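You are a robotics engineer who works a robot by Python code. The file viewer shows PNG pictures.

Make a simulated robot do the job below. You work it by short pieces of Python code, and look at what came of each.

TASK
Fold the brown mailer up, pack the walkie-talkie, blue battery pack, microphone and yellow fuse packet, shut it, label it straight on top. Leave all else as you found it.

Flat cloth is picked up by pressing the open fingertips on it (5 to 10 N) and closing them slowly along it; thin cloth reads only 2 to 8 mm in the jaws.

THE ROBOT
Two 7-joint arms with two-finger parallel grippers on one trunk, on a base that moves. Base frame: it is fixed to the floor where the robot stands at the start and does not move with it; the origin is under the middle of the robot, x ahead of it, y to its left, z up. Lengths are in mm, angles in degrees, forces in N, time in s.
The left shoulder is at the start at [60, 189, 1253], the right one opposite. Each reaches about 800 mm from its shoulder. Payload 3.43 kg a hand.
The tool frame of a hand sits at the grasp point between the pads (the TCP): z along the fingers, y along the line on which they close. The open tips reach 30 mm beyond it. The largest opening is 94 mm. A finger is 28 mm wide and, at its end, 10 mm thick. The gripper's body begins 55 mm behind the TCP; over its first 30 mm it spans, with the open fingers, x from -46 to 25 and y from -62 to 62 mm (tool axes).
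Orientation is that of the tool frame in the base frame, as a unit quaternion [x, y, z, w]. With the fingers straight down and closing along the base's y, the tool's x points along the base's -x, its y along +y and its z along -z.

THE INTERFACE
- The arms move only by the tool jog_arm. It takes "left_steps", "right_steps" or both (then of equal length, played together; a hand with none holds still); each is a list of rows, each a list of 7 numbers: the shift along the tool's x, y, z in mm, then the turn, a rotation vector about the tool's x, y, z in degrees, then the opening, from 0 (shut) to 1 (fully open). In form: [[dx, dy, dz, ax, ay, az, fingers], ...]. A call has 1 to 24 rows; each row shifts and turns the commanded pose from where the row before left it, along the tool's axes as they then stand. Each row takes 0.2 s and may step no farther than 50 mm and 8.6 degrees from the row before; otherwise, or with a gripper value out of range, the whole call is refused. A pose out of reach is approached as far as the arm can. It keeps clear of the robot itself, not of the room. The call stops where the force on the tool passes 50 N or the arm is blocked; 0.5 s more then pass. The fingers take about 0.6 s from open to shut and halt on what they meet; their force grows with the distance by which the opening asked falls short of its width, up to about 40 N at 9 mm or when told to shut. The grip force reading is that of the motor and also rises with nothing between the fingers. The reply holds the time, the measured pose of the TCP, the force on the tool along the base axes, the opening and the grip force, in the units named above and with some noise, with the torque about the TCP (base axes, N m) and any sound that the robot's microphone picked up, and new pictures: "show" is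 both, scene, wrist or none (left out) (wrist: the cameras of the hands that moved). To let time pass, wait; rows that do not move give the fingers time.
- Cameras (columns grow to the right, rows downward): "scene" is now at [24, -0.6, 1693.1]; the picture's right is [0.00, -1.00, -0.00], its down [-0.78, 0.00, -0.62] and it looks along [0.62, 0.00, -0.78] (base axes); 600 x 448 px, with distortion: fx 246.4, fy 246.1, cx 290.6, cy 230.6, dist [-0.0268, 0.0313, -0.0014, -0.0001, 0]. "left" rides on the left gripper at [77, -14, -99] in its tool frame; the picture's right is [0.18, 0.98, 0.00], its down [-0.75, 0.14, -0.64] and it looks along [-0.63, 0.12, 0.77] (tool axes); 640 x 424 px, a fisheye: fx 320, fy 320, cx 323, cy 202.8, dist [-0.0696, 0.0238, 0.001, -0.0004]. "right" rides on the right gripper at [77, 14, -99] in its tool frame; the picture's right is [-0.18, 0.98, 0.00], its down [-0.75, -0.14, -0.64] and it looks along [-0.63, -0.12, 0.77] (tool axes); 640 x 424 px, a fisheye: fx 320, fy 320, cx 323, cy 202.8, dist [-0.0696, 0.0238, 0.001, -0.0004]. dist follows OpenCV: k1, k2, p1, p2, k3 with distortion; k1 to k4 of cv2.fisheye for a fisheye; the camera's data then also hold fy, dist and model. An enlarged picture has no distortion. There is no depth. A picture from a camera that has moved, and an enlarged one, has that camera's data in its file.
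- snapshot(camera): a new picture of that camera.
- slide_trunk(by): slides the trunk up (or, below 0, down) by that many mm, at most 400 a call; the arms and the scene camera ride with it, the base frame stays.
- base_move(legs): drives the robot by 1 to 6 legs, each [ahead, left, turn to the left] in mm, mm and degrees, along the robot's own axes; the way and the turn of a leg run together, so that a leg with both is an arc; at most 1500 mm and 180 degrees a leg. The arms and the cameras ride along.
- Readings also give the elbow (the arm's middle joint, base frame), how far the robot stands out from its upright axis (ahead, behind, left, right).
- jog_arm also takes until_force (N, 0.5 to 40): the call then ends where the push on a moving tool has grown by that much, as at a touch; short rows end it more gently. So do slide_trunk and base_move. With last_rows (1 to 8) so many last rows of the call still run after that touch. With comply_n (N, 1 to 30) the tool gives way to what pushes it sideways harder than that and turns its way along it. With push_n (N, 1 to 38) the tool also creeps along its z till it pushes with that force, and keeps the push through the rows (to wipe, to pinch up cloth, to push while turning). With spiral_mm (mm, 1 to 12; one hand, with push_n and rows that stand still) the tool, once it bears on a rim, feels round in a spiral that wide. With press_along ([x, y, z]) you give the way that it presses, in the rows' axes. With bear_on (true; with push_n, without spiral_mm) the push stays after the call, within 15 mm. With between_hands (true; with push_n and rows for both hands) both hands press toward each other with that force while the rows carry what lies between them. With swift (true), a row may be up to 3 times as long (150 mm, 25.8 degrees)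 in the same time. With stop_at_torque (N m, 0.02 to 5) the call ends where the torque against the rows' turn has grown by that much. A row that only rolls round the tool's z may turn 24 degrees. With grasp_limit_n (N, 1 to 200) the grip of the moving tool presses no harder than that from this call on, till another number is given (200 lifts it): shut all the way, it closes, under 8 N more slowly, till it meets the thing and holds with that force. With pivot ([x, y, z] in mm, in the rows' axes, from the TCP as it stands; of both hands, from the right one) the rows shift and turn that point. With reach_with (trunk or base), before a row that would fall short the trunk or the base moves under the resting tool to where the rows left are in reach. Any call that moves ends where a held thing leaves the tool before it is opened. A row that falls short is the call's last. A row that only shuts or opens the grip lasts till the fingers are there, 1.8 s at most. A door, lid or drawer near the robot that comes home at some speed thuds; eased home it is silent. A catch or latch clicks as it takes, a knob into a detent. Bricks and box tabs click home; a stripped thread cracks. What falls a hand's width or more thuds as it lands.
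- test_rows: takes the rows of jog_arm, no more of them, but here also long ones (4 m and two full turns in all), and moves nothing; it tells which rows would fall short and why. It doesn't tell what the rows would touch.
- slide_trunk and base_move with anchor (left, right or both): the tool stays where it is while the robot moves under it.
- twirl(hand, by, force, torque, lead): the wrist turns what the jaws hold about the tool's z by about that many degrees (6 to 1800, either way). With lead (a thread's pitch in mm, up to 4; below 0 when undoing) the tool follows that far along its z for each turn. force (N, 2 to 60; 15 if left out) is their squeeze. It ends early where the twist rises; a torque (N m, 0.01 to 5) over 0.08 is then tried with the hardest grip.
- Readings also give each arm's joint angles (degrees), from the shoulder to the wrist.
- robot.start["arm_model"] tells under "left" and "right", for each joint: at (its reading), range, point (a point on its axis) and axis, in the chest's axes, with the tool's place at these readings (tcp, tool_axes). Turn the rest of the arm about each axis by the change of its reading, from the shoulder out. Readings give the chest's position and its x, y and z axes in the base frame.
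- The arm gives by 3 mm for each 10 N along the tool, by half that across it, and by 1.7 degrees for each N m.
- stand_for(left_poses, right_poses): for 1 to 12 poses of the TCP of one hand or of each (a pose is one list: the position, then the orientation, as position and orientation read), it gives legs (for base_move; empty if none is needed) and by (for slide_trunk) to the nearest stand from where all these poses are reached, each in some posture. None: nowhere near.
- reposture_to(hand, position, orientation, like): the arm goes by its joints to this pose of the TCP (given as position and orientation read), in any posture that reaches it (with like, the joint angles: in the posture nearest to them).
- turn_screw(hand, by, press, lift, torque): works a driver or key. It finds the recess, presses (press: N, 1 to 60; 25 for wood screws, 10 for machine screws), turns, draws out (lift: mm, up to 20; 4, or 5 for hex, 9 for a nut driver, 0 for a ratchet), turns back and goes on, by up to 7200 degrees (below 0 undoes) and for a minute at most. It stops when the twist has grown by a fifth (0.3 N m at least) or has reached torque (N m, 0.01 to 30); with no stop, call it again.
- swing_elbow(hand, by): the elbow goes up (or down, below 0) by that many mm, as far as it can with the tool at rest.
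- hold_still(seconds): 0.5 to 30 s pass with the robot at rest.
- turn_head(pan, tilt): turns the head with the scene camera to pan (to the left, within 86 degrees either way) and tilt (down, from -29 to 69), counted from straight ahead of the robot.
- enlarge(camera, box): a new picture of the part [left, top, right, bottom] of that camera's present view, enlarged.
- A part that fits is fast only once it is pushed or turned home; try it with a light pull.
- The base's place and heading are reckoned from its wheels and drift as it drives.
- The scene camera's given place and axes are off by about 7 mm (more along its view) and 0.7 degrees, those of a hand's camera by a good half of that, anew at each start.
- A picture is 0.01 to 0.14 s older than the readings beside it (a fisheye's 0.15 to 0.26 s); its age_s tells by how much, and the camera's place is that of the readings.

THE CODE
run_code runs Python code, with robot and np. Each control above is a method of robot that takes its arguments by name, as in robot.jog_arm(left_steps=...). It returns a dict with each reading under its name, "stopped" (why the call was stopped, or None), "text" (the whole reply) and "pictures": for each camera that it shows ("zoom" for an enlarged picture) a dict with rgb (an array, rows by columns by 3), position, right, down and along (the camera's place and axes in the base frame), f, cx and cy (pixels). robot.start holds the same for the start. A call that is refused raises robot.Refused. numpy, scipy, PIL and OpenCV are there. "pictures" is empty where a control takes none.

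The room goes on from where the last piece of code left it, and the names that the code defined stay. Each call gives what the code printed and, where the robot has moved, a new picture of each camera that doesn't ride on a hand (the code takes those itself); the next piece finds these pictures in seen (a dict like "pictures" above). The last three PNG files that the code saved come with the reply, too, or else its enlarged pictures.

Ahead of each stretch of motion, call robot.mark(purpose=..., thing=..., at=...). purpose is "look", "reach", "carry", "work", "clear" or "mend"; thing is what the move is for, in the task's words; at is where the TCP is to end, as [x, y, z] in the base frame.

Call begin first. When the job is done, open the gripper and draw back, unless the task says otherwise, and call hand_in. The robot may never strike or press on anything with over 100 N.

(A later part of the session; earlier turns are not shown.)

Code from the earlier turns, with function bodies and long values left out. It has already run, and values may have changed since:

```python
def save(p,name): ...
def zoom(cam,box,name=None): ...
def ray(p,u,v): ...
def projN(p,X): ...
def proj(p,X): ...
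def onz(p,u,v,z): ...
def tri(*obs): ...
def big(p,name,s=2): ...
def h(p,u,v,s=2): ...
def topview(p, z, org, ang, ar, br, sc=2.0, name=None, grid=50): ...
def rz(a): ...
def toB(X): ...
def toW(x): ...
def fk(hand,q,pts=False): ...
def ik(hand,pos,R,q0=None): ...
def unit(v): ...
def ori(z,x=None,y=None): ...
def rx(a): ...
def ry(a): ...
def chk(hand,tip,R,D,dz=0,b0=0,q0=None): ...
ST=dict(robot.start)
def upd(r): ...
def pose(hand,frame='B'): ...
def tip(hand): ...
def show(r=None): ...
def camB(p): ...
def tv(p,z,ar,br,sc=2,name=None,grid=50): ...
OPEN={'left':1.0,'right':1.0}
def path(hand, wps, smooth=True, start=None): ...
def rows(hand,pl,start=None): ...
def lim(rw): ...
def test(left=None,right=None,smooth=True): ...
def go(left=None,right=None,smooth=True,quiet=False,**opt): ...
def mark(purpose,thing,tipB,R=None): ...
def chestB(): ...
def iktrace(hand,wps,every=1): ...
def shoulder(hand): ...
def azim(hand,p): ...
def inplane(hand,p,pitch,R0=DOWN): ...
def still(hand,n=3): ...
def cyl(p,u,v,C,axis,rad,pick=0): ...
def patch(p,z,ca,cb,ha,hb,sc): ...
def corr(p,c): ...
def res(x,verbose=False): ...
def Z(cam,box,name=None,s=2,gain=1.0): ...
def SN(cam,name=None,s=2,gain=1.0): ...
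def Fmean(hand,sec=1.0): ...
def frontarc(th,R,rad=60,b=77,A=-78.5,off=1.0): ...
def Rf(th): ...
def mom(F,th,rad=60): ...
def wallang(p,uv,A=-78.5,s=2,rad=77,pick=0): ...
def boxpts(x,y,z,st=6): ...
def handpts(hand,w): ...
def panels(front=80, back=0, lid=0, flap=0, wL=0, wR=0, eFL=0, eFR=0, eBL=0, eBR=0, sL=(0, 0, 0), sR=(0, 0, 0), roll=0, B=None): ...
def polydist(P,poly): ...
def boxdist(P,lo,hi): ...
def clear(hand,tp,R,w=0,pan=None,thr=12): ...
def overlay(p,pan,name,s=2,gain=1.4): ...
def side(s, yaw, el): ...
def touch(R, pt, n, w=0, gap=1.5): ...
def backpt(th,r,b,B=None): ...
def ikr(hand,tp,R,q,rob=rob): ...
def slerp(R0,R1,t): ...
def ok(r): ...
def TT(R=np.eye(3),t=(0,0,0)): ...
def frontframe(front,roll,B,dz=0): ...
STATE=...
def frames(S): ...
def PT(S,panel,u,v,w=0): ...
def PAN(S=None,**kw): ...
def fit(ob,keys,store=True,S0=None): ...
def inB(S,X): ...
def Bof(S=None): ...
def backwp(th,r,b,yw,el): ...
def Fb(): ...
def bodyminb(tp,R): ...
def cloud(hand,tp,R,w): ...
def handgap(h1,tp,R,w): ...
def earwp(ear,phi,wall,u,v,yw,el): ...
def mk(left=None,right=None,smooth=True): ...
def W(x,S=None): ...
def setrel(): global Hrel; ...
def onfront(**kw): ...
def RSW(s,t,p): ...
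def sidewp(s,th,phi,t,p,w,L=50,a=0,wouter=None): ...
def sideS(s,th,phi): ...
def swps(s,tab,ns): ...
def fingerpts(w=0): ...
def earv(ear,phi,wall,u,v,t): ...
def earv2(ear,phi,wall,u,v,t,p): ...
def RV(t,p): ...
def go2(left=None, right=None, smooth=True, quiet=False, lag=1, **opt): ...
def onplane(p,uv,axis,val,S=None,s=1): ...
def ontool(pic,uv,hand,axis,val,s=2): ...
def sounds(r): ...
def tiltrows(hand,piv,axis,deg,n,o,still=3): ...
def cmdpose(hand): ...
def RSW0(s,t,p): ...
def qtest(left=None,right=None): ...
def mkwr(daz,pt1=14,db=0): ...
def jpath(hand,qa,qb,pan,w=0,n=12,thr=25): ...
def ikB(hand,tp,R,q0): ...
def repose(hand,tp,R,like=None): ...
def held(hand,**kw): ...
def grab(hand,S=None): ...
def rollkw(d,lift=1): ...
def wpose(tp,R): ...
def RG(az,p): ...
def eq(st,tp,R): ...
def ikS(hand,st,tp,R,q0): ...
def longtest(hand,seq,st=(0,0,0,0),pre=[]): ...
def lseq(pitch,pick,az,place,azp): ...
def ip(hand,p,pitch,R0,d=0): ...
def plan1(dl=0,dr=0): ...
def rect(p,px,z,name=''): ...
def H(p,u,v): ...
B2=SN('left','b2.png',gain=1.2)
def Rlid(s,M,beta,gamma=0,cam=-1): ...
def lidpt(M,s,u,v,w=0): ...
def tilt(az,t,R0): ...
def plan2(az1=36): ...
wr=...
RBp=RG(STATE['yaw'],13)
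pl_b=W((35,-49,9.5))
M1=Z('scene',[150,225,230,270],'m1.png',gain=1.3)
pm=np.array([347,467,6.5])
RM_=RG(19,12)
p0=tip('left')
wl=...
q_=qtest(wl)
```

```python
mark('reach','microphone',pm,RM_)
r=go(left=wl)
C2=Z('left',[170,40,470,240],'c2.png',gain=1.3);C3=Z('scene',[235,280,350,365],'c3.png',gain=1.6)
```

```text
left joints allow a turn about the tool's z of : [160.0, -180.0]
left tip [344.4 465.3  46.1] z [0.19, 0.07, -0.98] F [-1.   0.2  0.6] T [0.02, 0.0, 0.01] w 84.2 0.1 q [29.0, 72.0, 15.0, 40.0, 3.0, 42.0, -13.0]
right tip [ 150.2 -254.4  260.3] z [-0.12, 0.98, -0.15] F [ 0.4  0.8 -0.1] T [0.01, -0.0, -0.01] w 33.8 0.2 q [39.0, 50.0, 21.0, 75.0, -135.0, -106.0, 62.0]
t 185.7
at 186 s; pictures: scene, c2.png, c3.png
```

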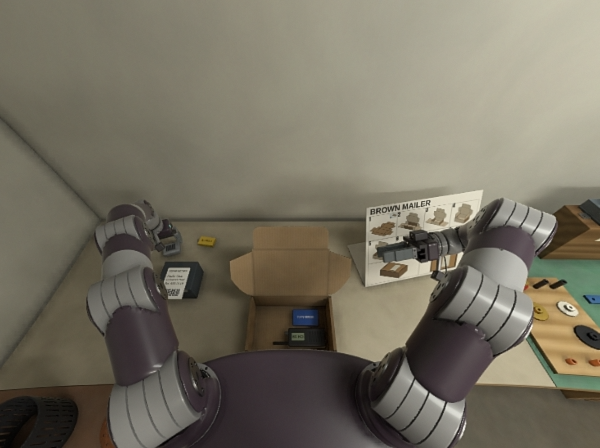

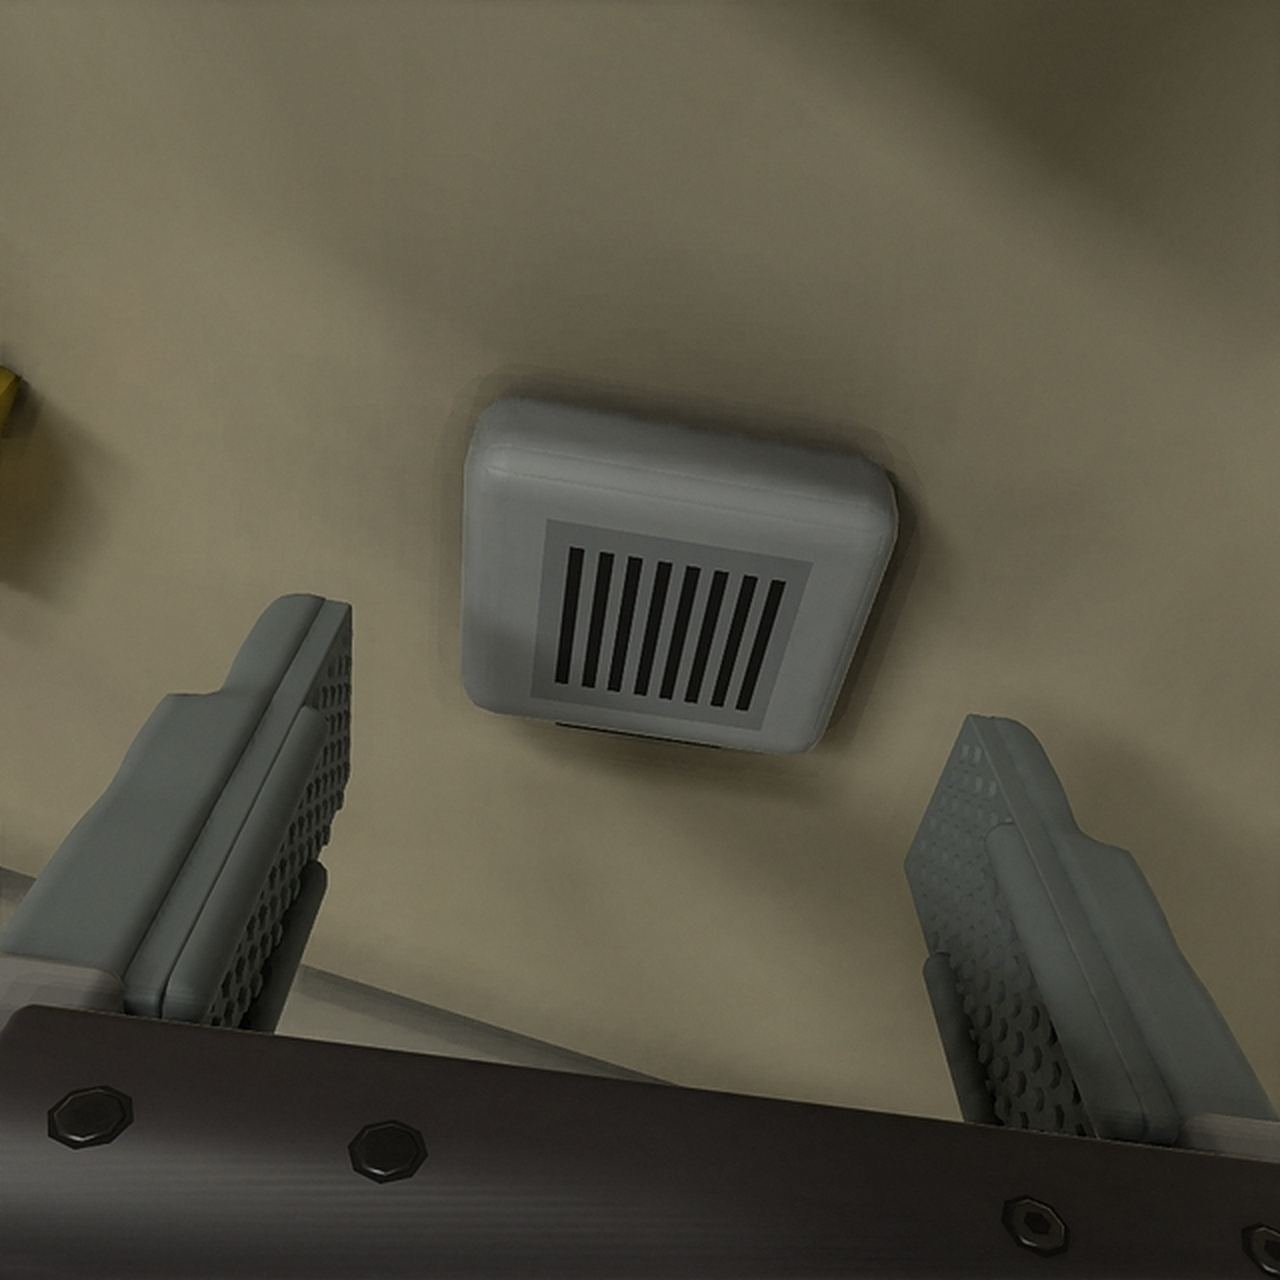

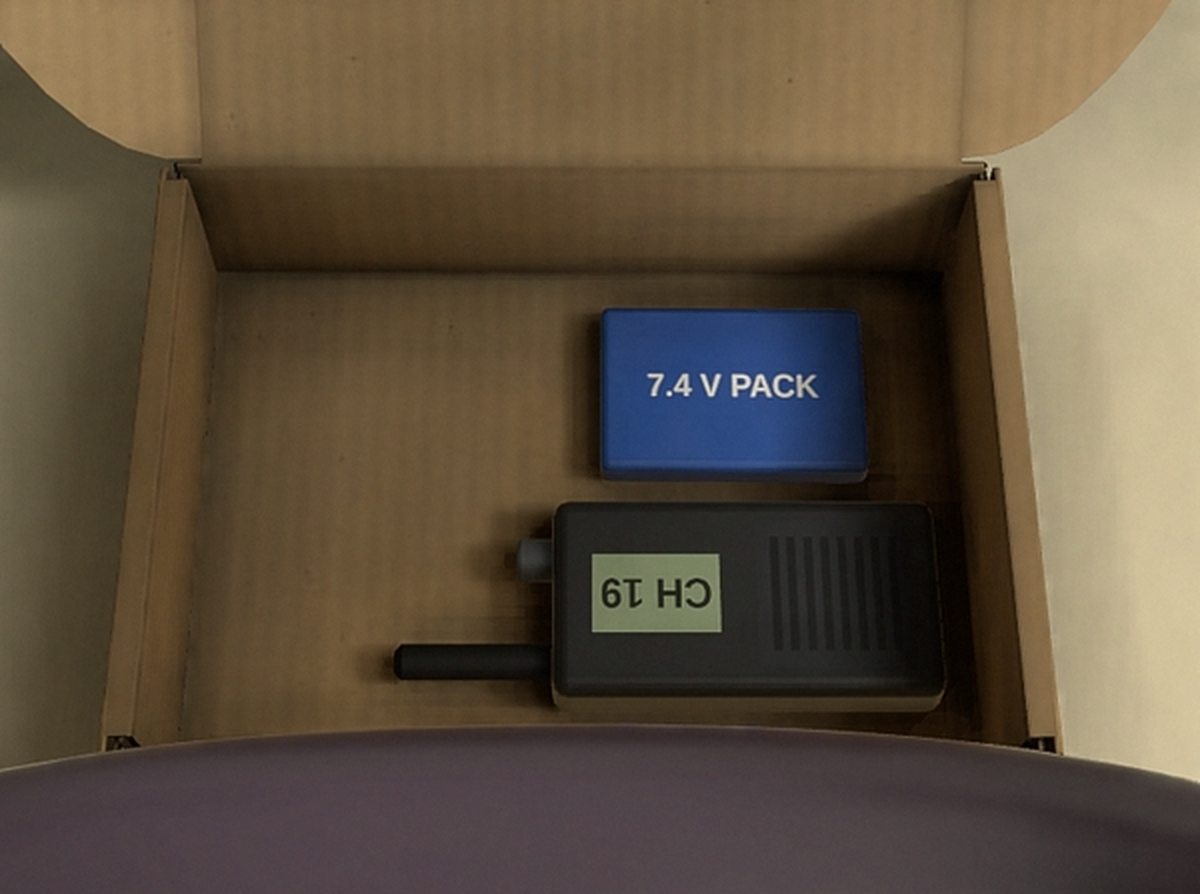

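```python
for z in (20,23): cs=rect(C2,[(762,730),(531,697),(547,520),(813,561)],z,'grille')
rect(C2,[(812,760),(458,708),(466,446),(905,512)],17,'mic')
for n,uv,z in [('bat left',(600,400),15),('bat right',(865,400),15),('bat far',(730,308),16),('walkie far',(700,502),28),('walkie left',(552,600),26),('walkie right',(940,600),26),('walkie near',(700,697),28),('knob',(515,560),15),('ant',(393,662),15),('ant far',(420,645),15),('corner L',(216,271),2),('corner R',(943,272),2)]:
    print(n,np.round(inB(STATE,onz(*H(C3,*uv),z)),1))
```

```text
grille z 20 c [346.6 465.8  20. ] sides [39.7 33.6 39.2 33.9] yaw 20.6
grille z 23 c [344.5 464.7  23. ] sides [38.8 32.9 38.4 33.1] yaw 20.6
mic z 17 c [346.7 465.3  17. ] sides [63.4 48.7 62.9 50.2] yaw 20.7
bat left [33.1 -6.5 14.5]
bat right [ 33.  -90.   14.5]
bat far [ 62.2 -48.5  15.5]
walkie far [ -2.2 -36.4  27.5]
walkie left [-29.7   8.2  25.5]
walkie right [ -29.9 -106.7   25.5]
walkie near [-57.  -34.7  27.5]
knob [-15.2  19.6  14.5]
ant [-44.1  55.3  14.5]
ant far [-39.4  47.5  14.5]
corner L [ 80.2 120.1   1.5]
corner R [  79.6 -120.2    1.5]
at 186 s; pictures: none, as the robot has not moved
```

```python
pm=np.array([346,465.3,5]);RM_=RG(20.6,12)
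r=go(left=[(pm,RM_,80/94,4),(None,None,80/94,1),(None,None,0,1),(None,None,0,3)],grasp_limit_n=22)
pl_m=W((44,41,9));RMp=RG(STATE['yaw'],12)
wl=[(pm+[0,0,45],RM_,0,2),(np.array([315,445,112.]),RG(21,12),0,3),(np.array([190,345,138.]),RG(22,12),0,5),(np.array([100,255,135.]),RG(15,12),0,4),(pl_m+[-2,60,116],RG(4,12),0,5),(pl_m+[0,0,80],RMp,0,5)]
q_=qtest(wl);print(q_)
for p,R,o in path('left',wl+[(pl_m,RMp,0,2)])[1::2]: print(np.round(p+30*R[:,2]),clear('left',p+30*R[:,2],R,66,PAN(),thr=25))
if q_[0] and 55<ST['left_gripper_width']<70:
    mark('carry','microphone',pl_m,RMp)
    r=go(left=wl)
    C1=SN('left');overlay(C1,PAN(),'c1.png');print(qtest(left=[(pl_m,RMp,0,5)]))
```

```text
left_mean force : [0.29, 0.03, 0.36]
right_mean force : [0.06, -0.03, -0.01]
left joints allow a turn about the tool's z of : [160.0, -180.0]
left tip [345.8 464.6   5.3] z [0.19, 0.07, -0.98] F [-0.3  0.5  0.4] T [0.04, -0.02, 0.01] w 65.5 19.2 q [29.0, 79.0, 13.0, 36.0, 3.0, 40.0, -10.0]
right tip [ 150.6 -254.3  260.7] z [-0.12, 0.98, -0.15] F [-0.6  0.5 -0.3] T [-0.05, 0.01, 0.0] w 33.8 0.0 q [39.0, 50.0, 21.0, 75.0, -135.0, -105.0, 62.0]
t 189.4
(True, {'left_steps': (24, (38.3, 2.2))}, 'every row is in reach')
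[346. 465.  50.] {}
[329. 455.  97.] {}
[297. 432. 120.] {}
[244. 391. 133.] {}
[190. 345. 138.] {}
[137. 303. 137.] {}
[100. 255. 135.] {}
[ 85. 186. 132.] {}
[ 76. 115. 128.] {}
[ 75.  73. 121.] {}
[ 76.  43. 110.] {}
[77. 31. 89.] {}
[77. 31.  9.] {'tip/table': 7, 'tip/base': 3, 'tip/back': 22, 'finger/base': 24, 'body/lid': 21, 'body/rimL': 18, 'body/inL': 18, 'cam/front': 21}
left joints allow a turn about the tool's z of : [180.0, -290.0]
left tip [76.8 30.7 86.6] z [0.21, -0.0, -0.98] F [ 0.1 -0.7 -0.9] T [0.01, 0.01, 0.0] w 65.5 18.8 q [-36.0, 24.0, 33.0, 122.0, 38.0, -11.0, -3.0]
right tip [ 150.7 -255.   261.4] z [-0.12, 0.98, -0.15] F [-0.4  0.5 -0.6] T [0.01, -0.01, 0.0] w 33.8 0.1 q [39.0, 50.0, 21.0, 75.0, -135.0, -105.0, 62.0]
t 195.4
(True, {'left_steps': (5, (15.5, 0.0))}, 'every row is in reach')
at 195 s; pictures: scene, c1.png
```

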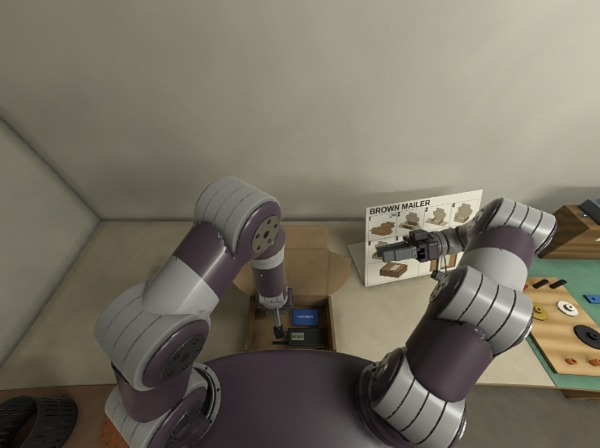

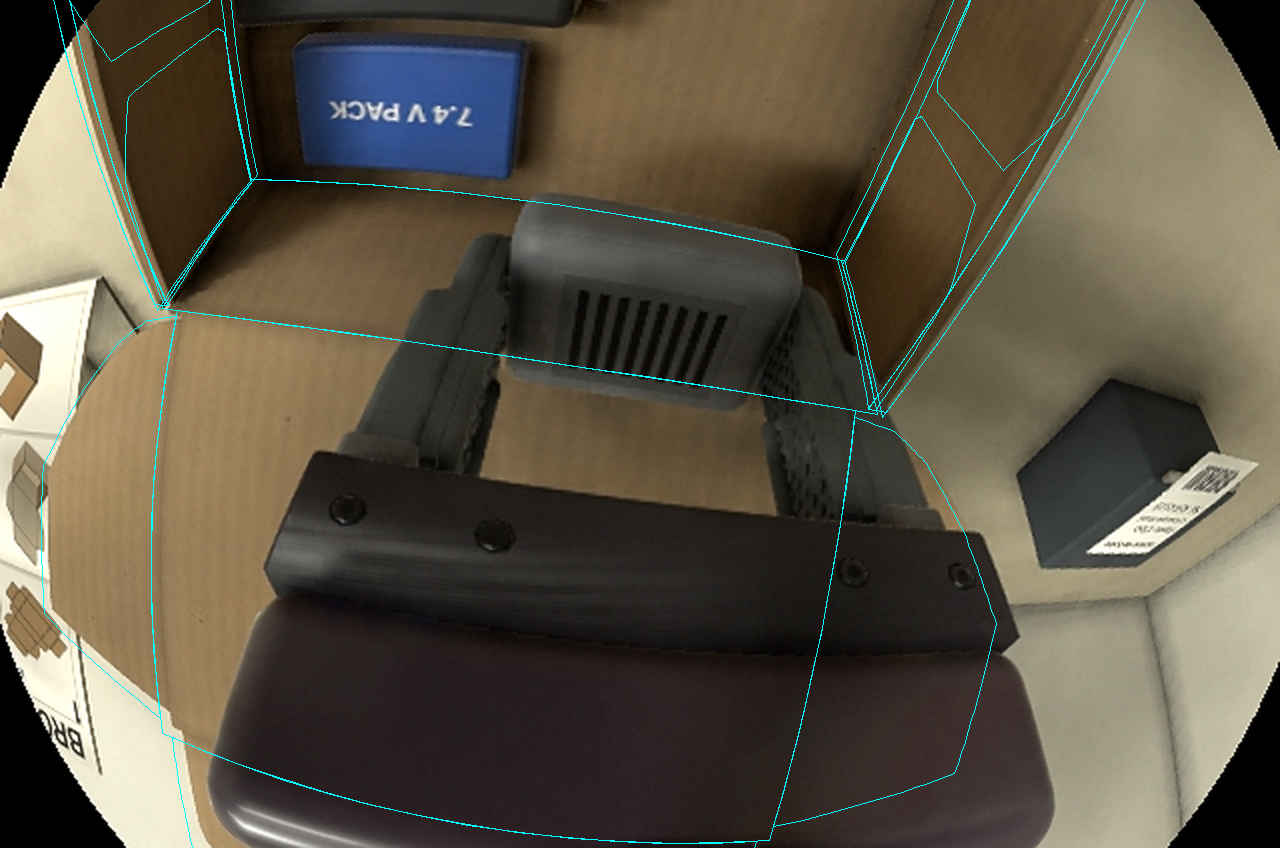

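```python
pl_m=W((44,42,8))
r=go(left=[(pl_m+[0,0,8],RMp,0,4)],quiet=True)
r=go(left=[(pl_m+[0,0,-3],RMp,0,4)],until_force=3)
if tip('left')[2]<12:
    mark('clear','microphone',pl_m+[0,0,110],RMp)
    r=upd(robot.jog_arm(left_steps=[[0,0,0,0,0,0,71/94]]));OPEN['left']=71/94
    pf=np.array([382.5,330.5,5]);RF_=RG(-9.9,12);p0=tip('left')
    wl=[(p0+[0,0,45],RMp,None,2),(p0+[0,6,100],RMp,None,2),(np.array([78,135,128.]),RG(4,12),None,3),(np.array([105,258,135.]),RG(14,12),None,4),(np.array([200,305,140.]),RG(14,12),80/94,4),(np.array([335,325,122.]),RG(-2,12),80/94,5),(pf+[-3,0,40],RF_,80/94,4)]
    q_=qtest(wl);print(q_)
    for p,R,o in path('left',wl+[(pf,RF_,80/94,2)])[3::2]: print(np.round(p+30*R[:,2]),clear('left',p+30*R[:,2],R,o*94,PAN(),thr=25))
    if q_[0]:
        mark('reach','yellow fuse packet',pf,RF_)
        r=go(left=wl)
        C2=Z('left',[170,40,470,240],'c2.png',gain=1.3);C3=Z('scene',[235,280,350,365],'c3.png',gain=1.6)
```

```text
STOPPED: stopped in row 4 (left hand): the force on the tool changed by as much as was asked; the commanded pose now lies on the row's line, as far along as the tool got
left joints allow a turn about the tool's z of : [190.0, -260.0]
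stopped in row 4 (left hand) : the force on the tool changed by as much as was asked; the commanded pose now lies on the row's line, as far along as the tool got
left tip [77.3 32.6  7.1] z [0.21, -0.0, -0.98] F [-0.5 -0.7 -0.5] T [-0.03, -0.0, 0.02] w 65.5 19.4 q [-36.0, 33.0, 48.0, 105.0, 24.0, -17.0, 11.0]
right tip [ 150.8 -255.3  261.4] z [-0.12, 0.98, -0.15] F [ 0.7 -0.4  1. ] T [-0.0, -0.01, 0.02] w 33.8 0.2 q [39.0, 50.0, 21.0, 75.0, -135.0, -105.0, 62.0]
t 198.2
(True, {'left_steps': (24, (39.0, 3.2))}, 'every row is in reach')
[ 76.  38. 108.] {}
[ 77.  97. 124.] {}
[ 81. 169. 130.] {}
[ 95. 235. 134.] {}
[121. 274. 137.] {}
[173. 297. 139.] {}
[228. 311. 139.] {}
[288. 319. 133.] {}
[335. 325. 122.] {}
[364. 329.  90.] {}
[380. 330.  45.] {}
[382. 330.   5.] {'tip/table': 3, 'finger/table': 25, 'cam/disp': 22}
left joints allow a turn about the tool's z of : [140.0, -200.0]
left tip [381.3 332.6  45.7] z [0.2, -0.03, -0.98] F [ 0.5  0.5 -0.6] T [0.01, -0.0, 0.01] w 80.3 0.0 q [17.0, 68.0, 17.0, 46.0, 9.0, 39.0, -33.0]
right tip [ 150.3 -254.6  261.7] z [-0.12, 0.98, -0.15] F [0.6 0.  0.8] T [-0.0, -0.01, -0.02] w 33.8 0.0 q [39.0, 51.0, 19.0, 77.0, -135.0, -105.0, 62.0]
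t 204.1
at 204 s; pictures: scene, c2.png, c3.png
```

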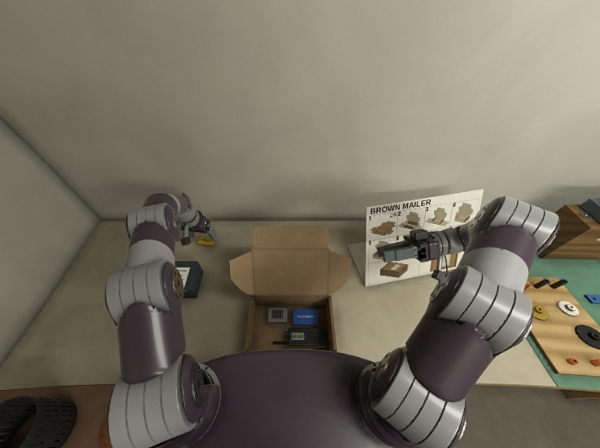

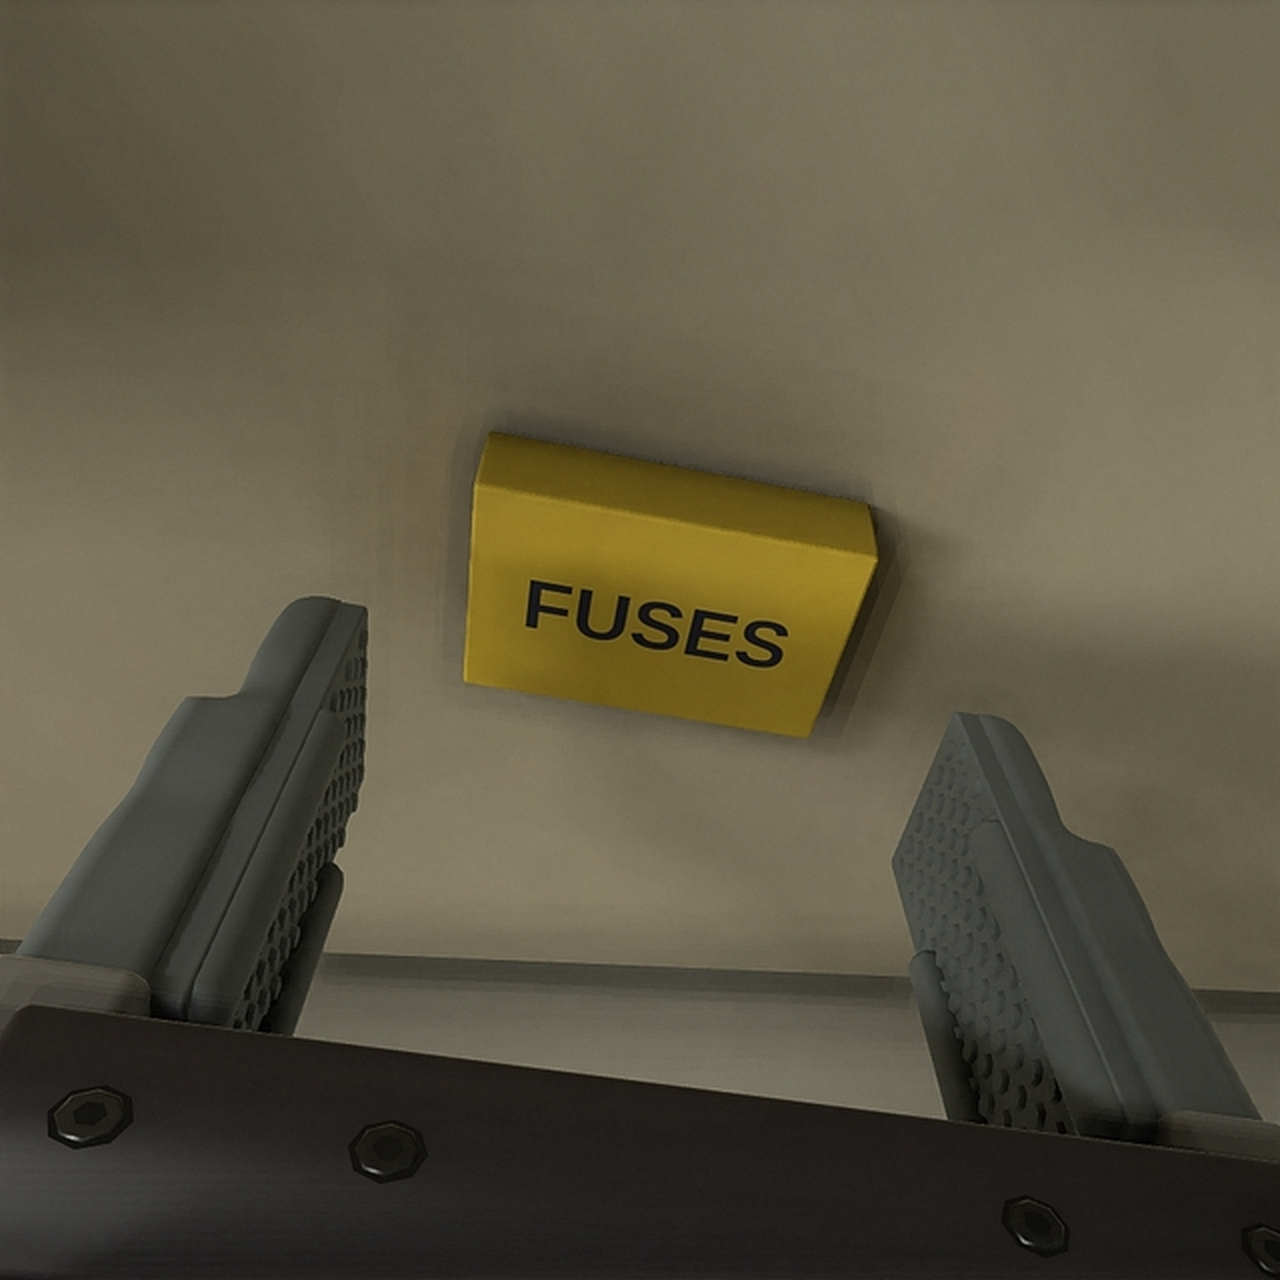

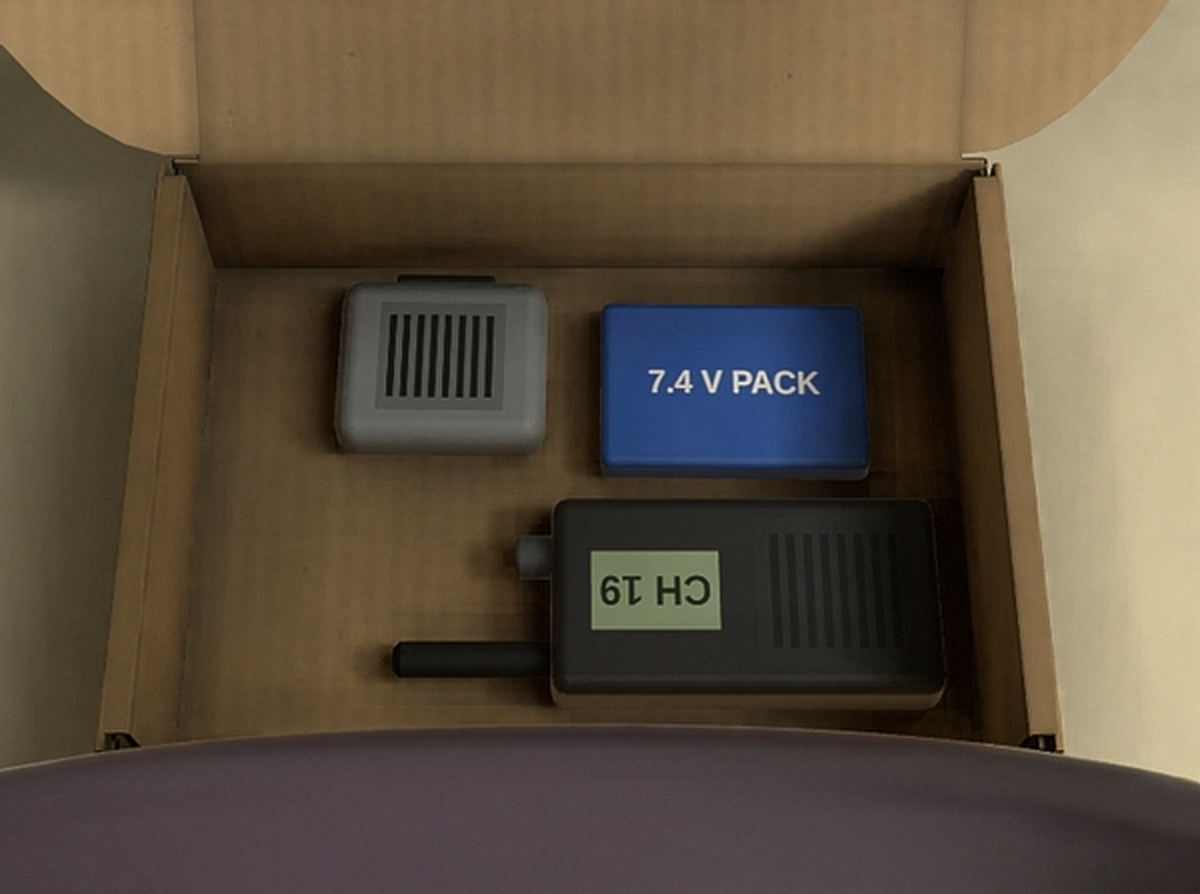

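```python
for z in (17,19): rect(C2,[(809,739),(464,683),(474,483),(879,557)],z,'fuses')
for n,uv,z in [('mic left',(338,380),14),('mic near',(440,455),6),('ant',(392,660),15)]: print(n,np.round(inB(STATE,onz(*H(C3,*uv),z)),1))
pf=np.array([383,331.5,5]);RF_=RG(-9.7,12)
pl_f=W((-26,83,8));RFp=RG(STATE['yaw']-90,12)
def planf():
    return [(pf+[0,0,45],RF_,0,2),(np.array([345,326,115.]),RG(-3,12),0,3),(np.array([205,300,138.]),RG(10,12),0,4),(np.array([120,262,135.]),RG(0,12),0,3),(np.array([45,170,128.]),RG(-42,12),0,5),(pl_f+[2,6,100],RG(-83,12),0,5),(pl_f+[0,0,80],RFp,0,2)]
print(longtest('left',[(pf,RF_)]+[(w[0],w[1]) for w in planf()]+[(pl_f,RFp)]))
iktrace('left',[(pf,RF_,0,1)]+planf()+[(pl_f,RFp,0,3)],2)
print(clear('left',pl_f,RFp,68,PAN(),thr=20))
```

```text
fuses z 17 c [381. 331.  17.] sides [60.  37.1 59.7 37.2] yaw -9.4
fuses z 19 c [379.5 331.1  19. ] sides [59.1 36.6 58.8 36.7] yaw -9.4
mic left [38.9 76.1 13.5]
mic near [18.2 43.5  5.5]
ant [-44.2  55.3  14.5]
every row is in reach
1 [ 16.7  76.3  14.3  40.1   8.5  38.9 -32.6] 0.0
3 [ 16.7  68.3  15.8  45.2   8.3  40.2 -32.3] 0.0
5 [ 16.6  55.2  20.   56.1   7.3  37.8 -27.3] 0.0
7 [ 16.9  41.6  26.1  70.1   6.7  30.9 -22.2] 0.0
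9 [ 17.5  25.3  34.   89.1   6.6  19.9 -16.9] 0.0
11 [ 17.9  12.9  41.7 102.2  11.7  11.7 -22.6] 0.0
13 [ 17.1  -2.7  56.6 106.3  23.1   9.  -39.7] 0.0
15 [ 14.8 -16.   68.4 107.8  33.8  11.3 -64.4] 0.0
17 [  9.2 -16.   65.4 116.2  56.    9.8 -97.9] 0.0
19 [   1.   -16.    65.2  119.4   67.8   10.1 -118.2] 0.0
21 [ -10.4  -16.    67.4  118.3   70.4   10.6 -125.8] 0.0
23 [ -16.9  -13.6   69.4  114.3   65.9   12.  -131.2] 0.0
25 [ -18.1  -12.5   75.7  107.7   64.8   12.7 -136.4] 0.0
27 [ -18.1  -12.4   91.4   93.1   69.8   12.2 -141.5] 0.0
{'tip/table': 6, 'tip/base': 1, 'tip/front': 10, 'tip/inL': 18, 'finger/front': 4, 'finger/eFL': 11, 'finger/eBL': 12, 'finger/outL': 12, 'finger/rimL': 5, 'finger/inL': 5, 'body/front': 5, 'body/eFL': 6, 'body/eBL': 10, 'body/outL': 4, 'body/rimL': 3, 'body/inL': 5}
at 204 s; pictures: scene
```

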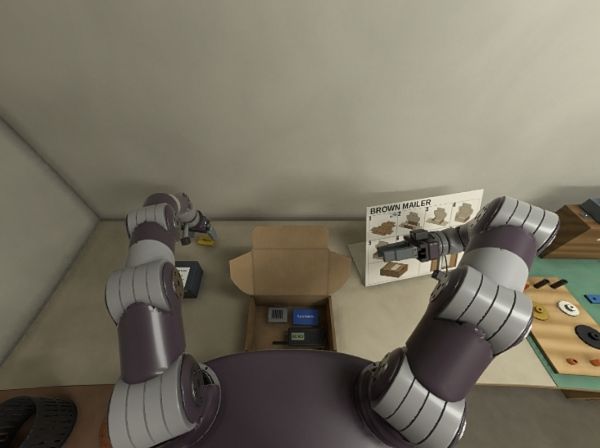

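```python
pf=np.array([381.5,331,5]);RF_=RG(-9.4,12);pl_f=W((-26,80,8))
r=go(left=[(pf,RF_,76/94,4),(None,None,76/94,1),(None,None,0,1),(None,None,0,3)],grasp_limit_n=12)
wl=[(pf+[0,0,45],RF_,0,2),(np.array([340,326,115.]),RG(2,12),0,3),(np.array([190,294,138.]),RG(16,12),0,4),(np.array([82,245,132.]),RG(11,12),0,3),(np.array([35,160,125.]),RG(-36,12),0,6),(pl_f+[1,4,92],RG(-83,12),0,6)]
q_=qtest(wl);print(q_);iktrace('left',wl+[(pl_f+[0,0,70],RFp,0,2),(pl_f,RFp,0,3)],2)
print(longtest('left',[(w[0],w[1]) for w in wl]+[(pl_f+[0,0,70],RFp),(pl_f,RFp)]))
```

```text
left_mean force : [-0.09, -0.1, 0.02]
right_mean force : [-0.08, -0.01, 0.03]
left joints allow a turn about the tool's z of : [140.0, -200.0]
left tip [378.8 330.3   2.8] z [0.2, -0.03, -0.98] F [ 0.3 -0.1  0.3] T [0.03, 0.02, 0.0] w 61.6 8.5 q [17.0, 74.0, 16.0, 42.0, 9.0, 37.0, -33.0]
right tip [ 150.7 -254.5  261.6] z [-0.12, 0.98, -0.15] F [-0.2  0.8  0.1] T [-0.02, -0.02, -0.01] w 33.8 0.2 q [39.0, 51.0, 19.0, 77.0, -135.0, -105.0, 62.0]
t 207.9
(False, {'left_steps': (24, (44.5, 7.8))}, "left hand would fall short: row 16, 17 (row 16: the arm would meet the robot's body; short by 12.0 mm and 6.0 degrees; another posture of the arm reaches the last pose; with reach_with the robot looks")
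1 [ 16.6  71.3  15.9  43.5   8.2  38.7 -31.9] 0.0
3 [ 16.4  61.6  18.1  50.6   7.2  38.8 -27.4] 0.0
5 [ 16.4  47.1  23.7  64.1   5.4  33.6 -18.8] 0.0
7 [ 16.7  31.5  31.3  81.6   4.   23.7 -11.3] 0.0
9 [ 16.5  16.4  38.5 100.3   0.6  12.8  -1.2] 0.0
11 [ 15.5  -0.1  51.2 113.1   9.4   3.8 -12.2] 0.0
13 [ 12.  -16.   66.2 113.9  24.9   4.4 -33.7] 0.0
15 [  8.6 -16.   64.4 119.4  77.    4.4 -97.8] 0.0
17 [   4.2  -16.    64.1  121.5   88.7    6.4 -120.6] 0.0
19 [  -1.9  -16.    65.   121.8   88.5    8.  -129.9] 0.0
21 [ -10.7  -15.5   67.1  119.8   85.6    9.  -133.9] 0.0
23 [ -17.4  -12.6   68.4  116.1   81.2   10.3 -138.5] 0.0
25 [ -18.9   -9.7   71.4  111.1   76.8   11.4 -144.1] 0.0
27 [ -18.9   -9.1   81.6  101.3   78.    11.6 -149. ] 0.0
29 [ -18.9   -2.5   93.    86.4   93.7   11.4 -165.1] 0.0
left hand would fall short: row 5, 6, 7, 8 (row 5: the arm would meet the robot's body; short by 27.0 mm and 14.0 degrees; another posture of the arm reaches the last pose; with reach_with the robot looks for a place from which the rows are in reach)
at 208 s; pictures: scene
```

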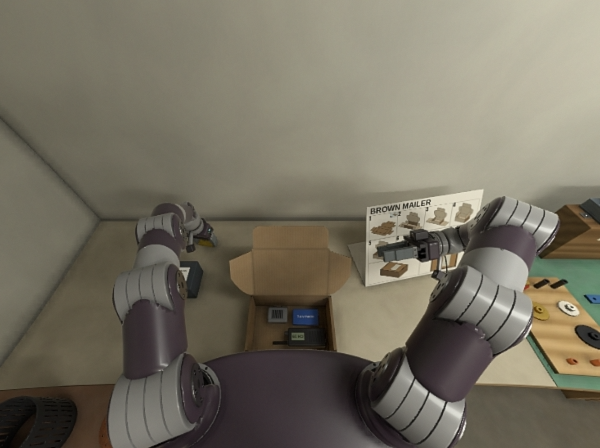

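```python
STATE.update(lid=-36)
Fm=frames(STATE);RLw=Rlid(1,Fm['lid'],30,0,-1);pLpark=lidpt(Fm['lid'],1,100,117+110,-20)+[70,0,0];print(np.round(pLpark),np.round(RLw,2))
pf=tip('left');pl_f=W((-26,80,6))
def carryf(a3,a4,az4,b4=150,z=128):
    return [(pf+[0,0,45],RF_,0,2),(np.array([340,326,115.]),RG(2,12),0,3),(np.array([190,294,138.]),RG(16,12),0,4),(np.array([a3,245,132.]),RG(11,12),0,3),(np.array([a4,b4,z]),RG(az4,12),0,6),(pl_f+[6,4,96],RG(-80,12),0,6)]
ex=[(pl_f+[0,0,70],RFp),(pl_f,RFp),(pl_f+[0,0,100],RFp),(np.array([60,150,150.]),slerp(RFp,RLw,0.3)),(np.array([170,240,160.]),slerp(RFp,RLw,0.75)),(pLpark,RLw)]
for par in [(90,65,-36),(90,65,-25),(90,80,-36),(80,70,-30,130),(100,75,-45),(90,60,-40,130),(85,75,-20,110)]:
    w=carryf(*par);print(par,qtest(w)[2][:110],'|',longtest('left',[(x[0],x[1]) for x in w]+ex)[:130])
```

```text
[261. 214. 150.] [[-0.5  0.8 -0.3]
 [ 0.5 -0.  -0.9]
 [-0.7 -0.6 -0.4]]
(90, 65, -36) every row is in reach | left hand would fall short: row 11, 12 (row 11: joint 6 at its end (1 is at the shoulder); short by 77.0 mm and 14.0 degrees; anot
(90, 65, -25) every row is in reach | left hand would fall short: row 11, 12 (row 11: joint 6 at its end (1 is at the shoulder); short by 77.0 mm and 14.0 degrees; anot
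(90, 80, -36) every row is in reach | left hand would fall short: row 11, 12 (row 11: joint 6 at its end (1 is at the shoulder); short by 77.0 mm and 14.0 degrees; anot
(80, 70, -30, 130) every row is in reach | left hand would fall short: row 11, 12 (row 11: joint 6 at its end (1 is at the shoulder); short by 78.0 mm and 14.0 degrees; anot
(100, 75, -45) every row is in reach | left hand would fall short: row 11, 12 (row 11: joint 6 at its end (1 is at the shoulder); short by 77.0 mm and 14.0 degrees; anot
(90, 60, -40, 130) every row is in reach | left hand would fall short: row 11, 12 (row 11: joint 6 at its end (1 is at the shoulder); short by 79.0 mm and 14.0 degrees; anot
(85, 75, -20, 110) every row is in reach | left hand would fall short: row 11, 12 (row 11: joint 6 at its end (1 is at the shoulder); short by 78.0 mm and 14.0 degrees; anot
at 208 s; pictures: scene
```

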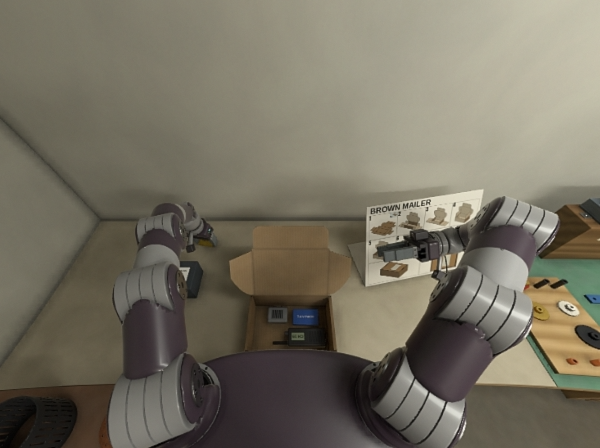

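```python
wl=carryf(92,68,-36)
for p,R,o in path('left',wl)[9::2]: print(np.round(p+30*R[:,2]),clear('left',p+30*R[:,2],R,62,PAN(),thr=25))
q_=qtest(wl);print(q_,longtest('left',[(x[0],x[1]) for x in wl]+ex[:2]))
if q_[0]:
    mark('carry','yellow fuse packet',pl_f,RFp)
    r=go(left=wl)
    C1=SN('left');overlay(C1,PAN(),'c1.png');print(qtest(left=[(pl_f+[0,0,76],RFp,0,2),(pl_f,RFp,0,4)]))
```

```text
[151. 280. 137.] {}
[ 92. 245. 132.] {}
[ 81. 212. 131.] {}
[ 76. 180. 130.] {}
[ 68. 150. 128.] {}
[ 54. 123. 123.] {}
[ 35.  97. 114.] {}
[ 13.  74. 102.] {'tip/rimL': 22, 'tip/inL': 22}
(True, {'left_steps': (24, (44.8, 7.8))}, 'every row is in reach') every row is in reach
left joints allow a turn about the tool's z of : [50.0, -30.0]
left tip [ 13.   75.3 102.4] z [0.04, -0.21, -0.98] F [ 0.3  0.4 -0.2] T [-0.0, -0.05, 0.0] w 61.6 7.8 q [-18.0, -19.0, 79.0, 108.0, 63.0, 12.0, -125.0]
right tip [ 150.7 -255.3  261.4] z [-0.12, 0.98, -0.15] F [-0.2 -0.  -0.1] T [-0.02, -0.0, 0.02] w 33.8 0.2 q [39.0, 52.0, 19.0, 76.0, -135.0, -105.0, 62.0]
t 213.2
(True, {'left_steps': (6, (23.5, 5.0))}, 'every row is in reach')
at 213 s; pictures: scene, c1.png
```

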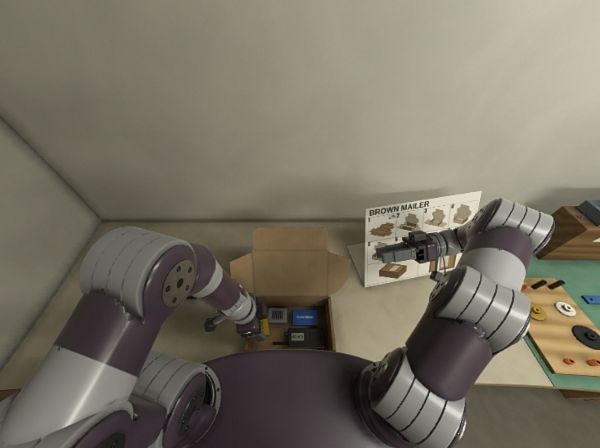

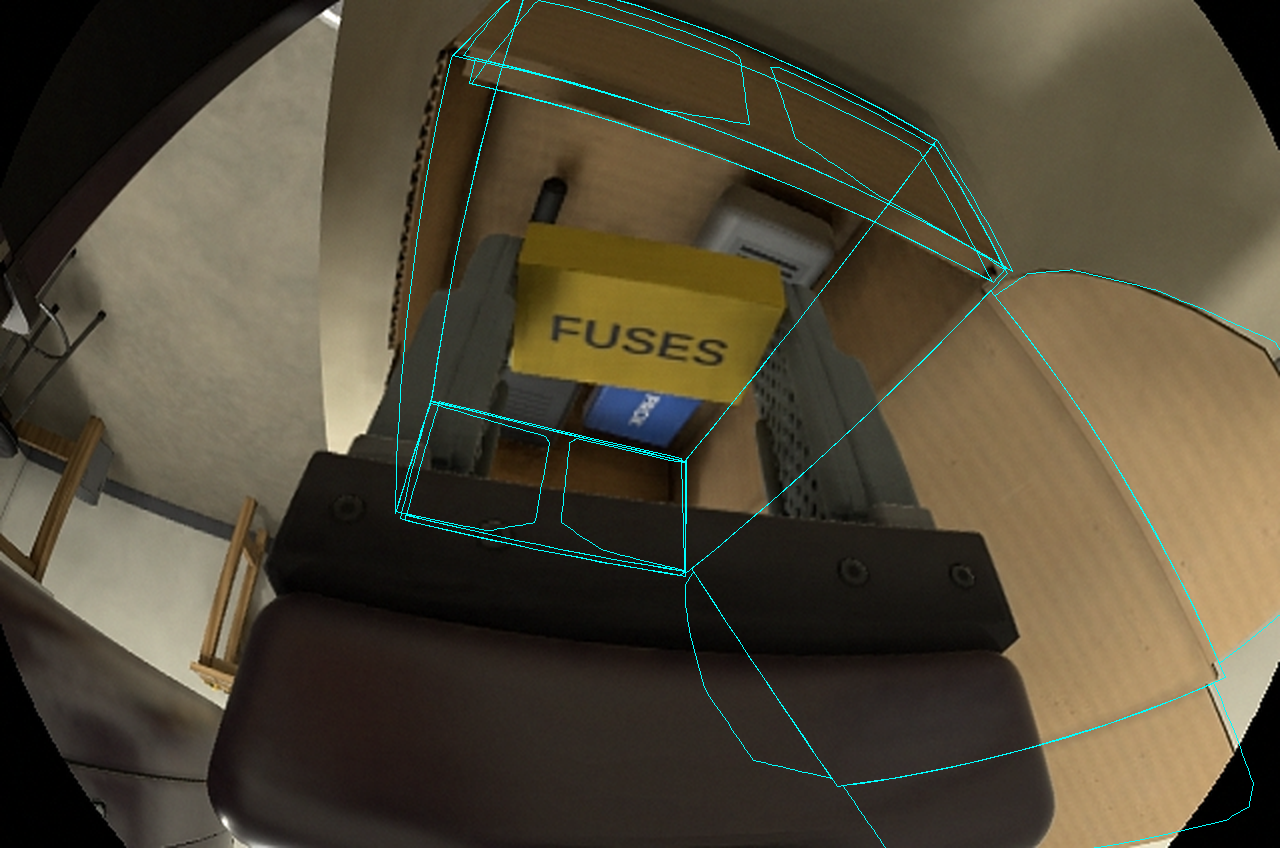

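```python
pl_f=W((-27,80,6))
r=go(left=[(pl_f+[0,0,74],RFp,0,2),(pl_f+[0,0,12],RFp,0,4)])
print(ST['left_elbow'],toB(ST['left_elbow']))
r=go(left=[(pl_f+[0,0,-3],RFp,0,5)],until_force=3)
if tip('left')[2]<9:
    mark('clear','yellow fuse packet',pl_f+[0,0,110],RFp)
    r=upd(robot.jog_arm(left_steps=[[0,0,0,0,0,0,66.5/94]]));OPEN['left']=66.5/94;show(r)
C1=SN('left','c1.png',gain=1.3)
```

```text
left joints allow a turn about the tool's z of : [10.0, -360.0]
left tip [ 7.7 70.  18.5] z [-0.0, -0.21, -0.98] F [-0.2  0.5 -0.8] T [0.03, -0.01, 0.03] w 61.3 7.5 q [-19.0, -6.0, 95.0, 87.0, 85.0, 12.0, -156.0]
right tip [ 150.5 -255.2  261.5] z [-0.12, 0.98, -0.15] F [-0.5  0.1 -0.3] T [0.01, -0.0, 0.0] w 33.8 0.1 q [39.0, 52.0, 19.0, 76.0, -135.0, -105.0, 62.0]
t 215.5
[531.5, 338.0, 1377.2] [-46.7 140.  515.2]
STOPPED: stopped in row 5 (left hand): the force on the tool changed by as much as was asked; the commanded pose now lies on the row's line, as far along as the tool got
left joints allow a turn about the tool's z of : [0.0, -360.0]
stopped in row 5 (left hand) : the force on the tool changed by as much as was asked; the commanded pose now lies on the row's line, as far along as the tool got
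left tip [ 6.1 69.7  7.1] z [-0.0, -0.21, -0.98] F [ 0.4  0.2 -0.5] T [-0.01, 0.0, -0.01] w 61.5 8.0 q [-19.0, -2.0, 96.0, 84.0, 95.0, 12.0, -166.0]
right tip [ 150.9 -255.2  261.3] z [-0.12, 0.98, -0.15] F [-1.   0.2  0.7] T [0.05, 0.01, 0.02] w 33.8 0.0 q [39.0, 52.0, 19.0, 76.0, -135.0, -105.0, 62.0]
t 217.2
left_mean force : [-0.22, 0.23, 0.0]
right_mean force : [0.01, -0.04, 0.03]
left joints allow a turn about the tool's z of : [0.0, -360.0]
left tip [ 4.6 69.6  6.8] z [-0.0, -0.21, -0.98] F [-1.1  0.7 -0.6] T [-0.02, -0.01, 0.01] w 66.5 0.1 q [-19.0, -2.0, 96.0, 84.0, 95.0, 12.0, -166.0]
right tip [ 150.7 -255.2  261.4] z [-0.12, 0.98, -0.15] F [-0.1  0.2  0.3] T [0.02, -0.01, 0.0] w 33.8 0.1 q [39.0, 52.0, 19.0, 76.0, -135.0, -105.0, 62.0]
t 217.8
at 218 s; pictures: scene, c1.png
```

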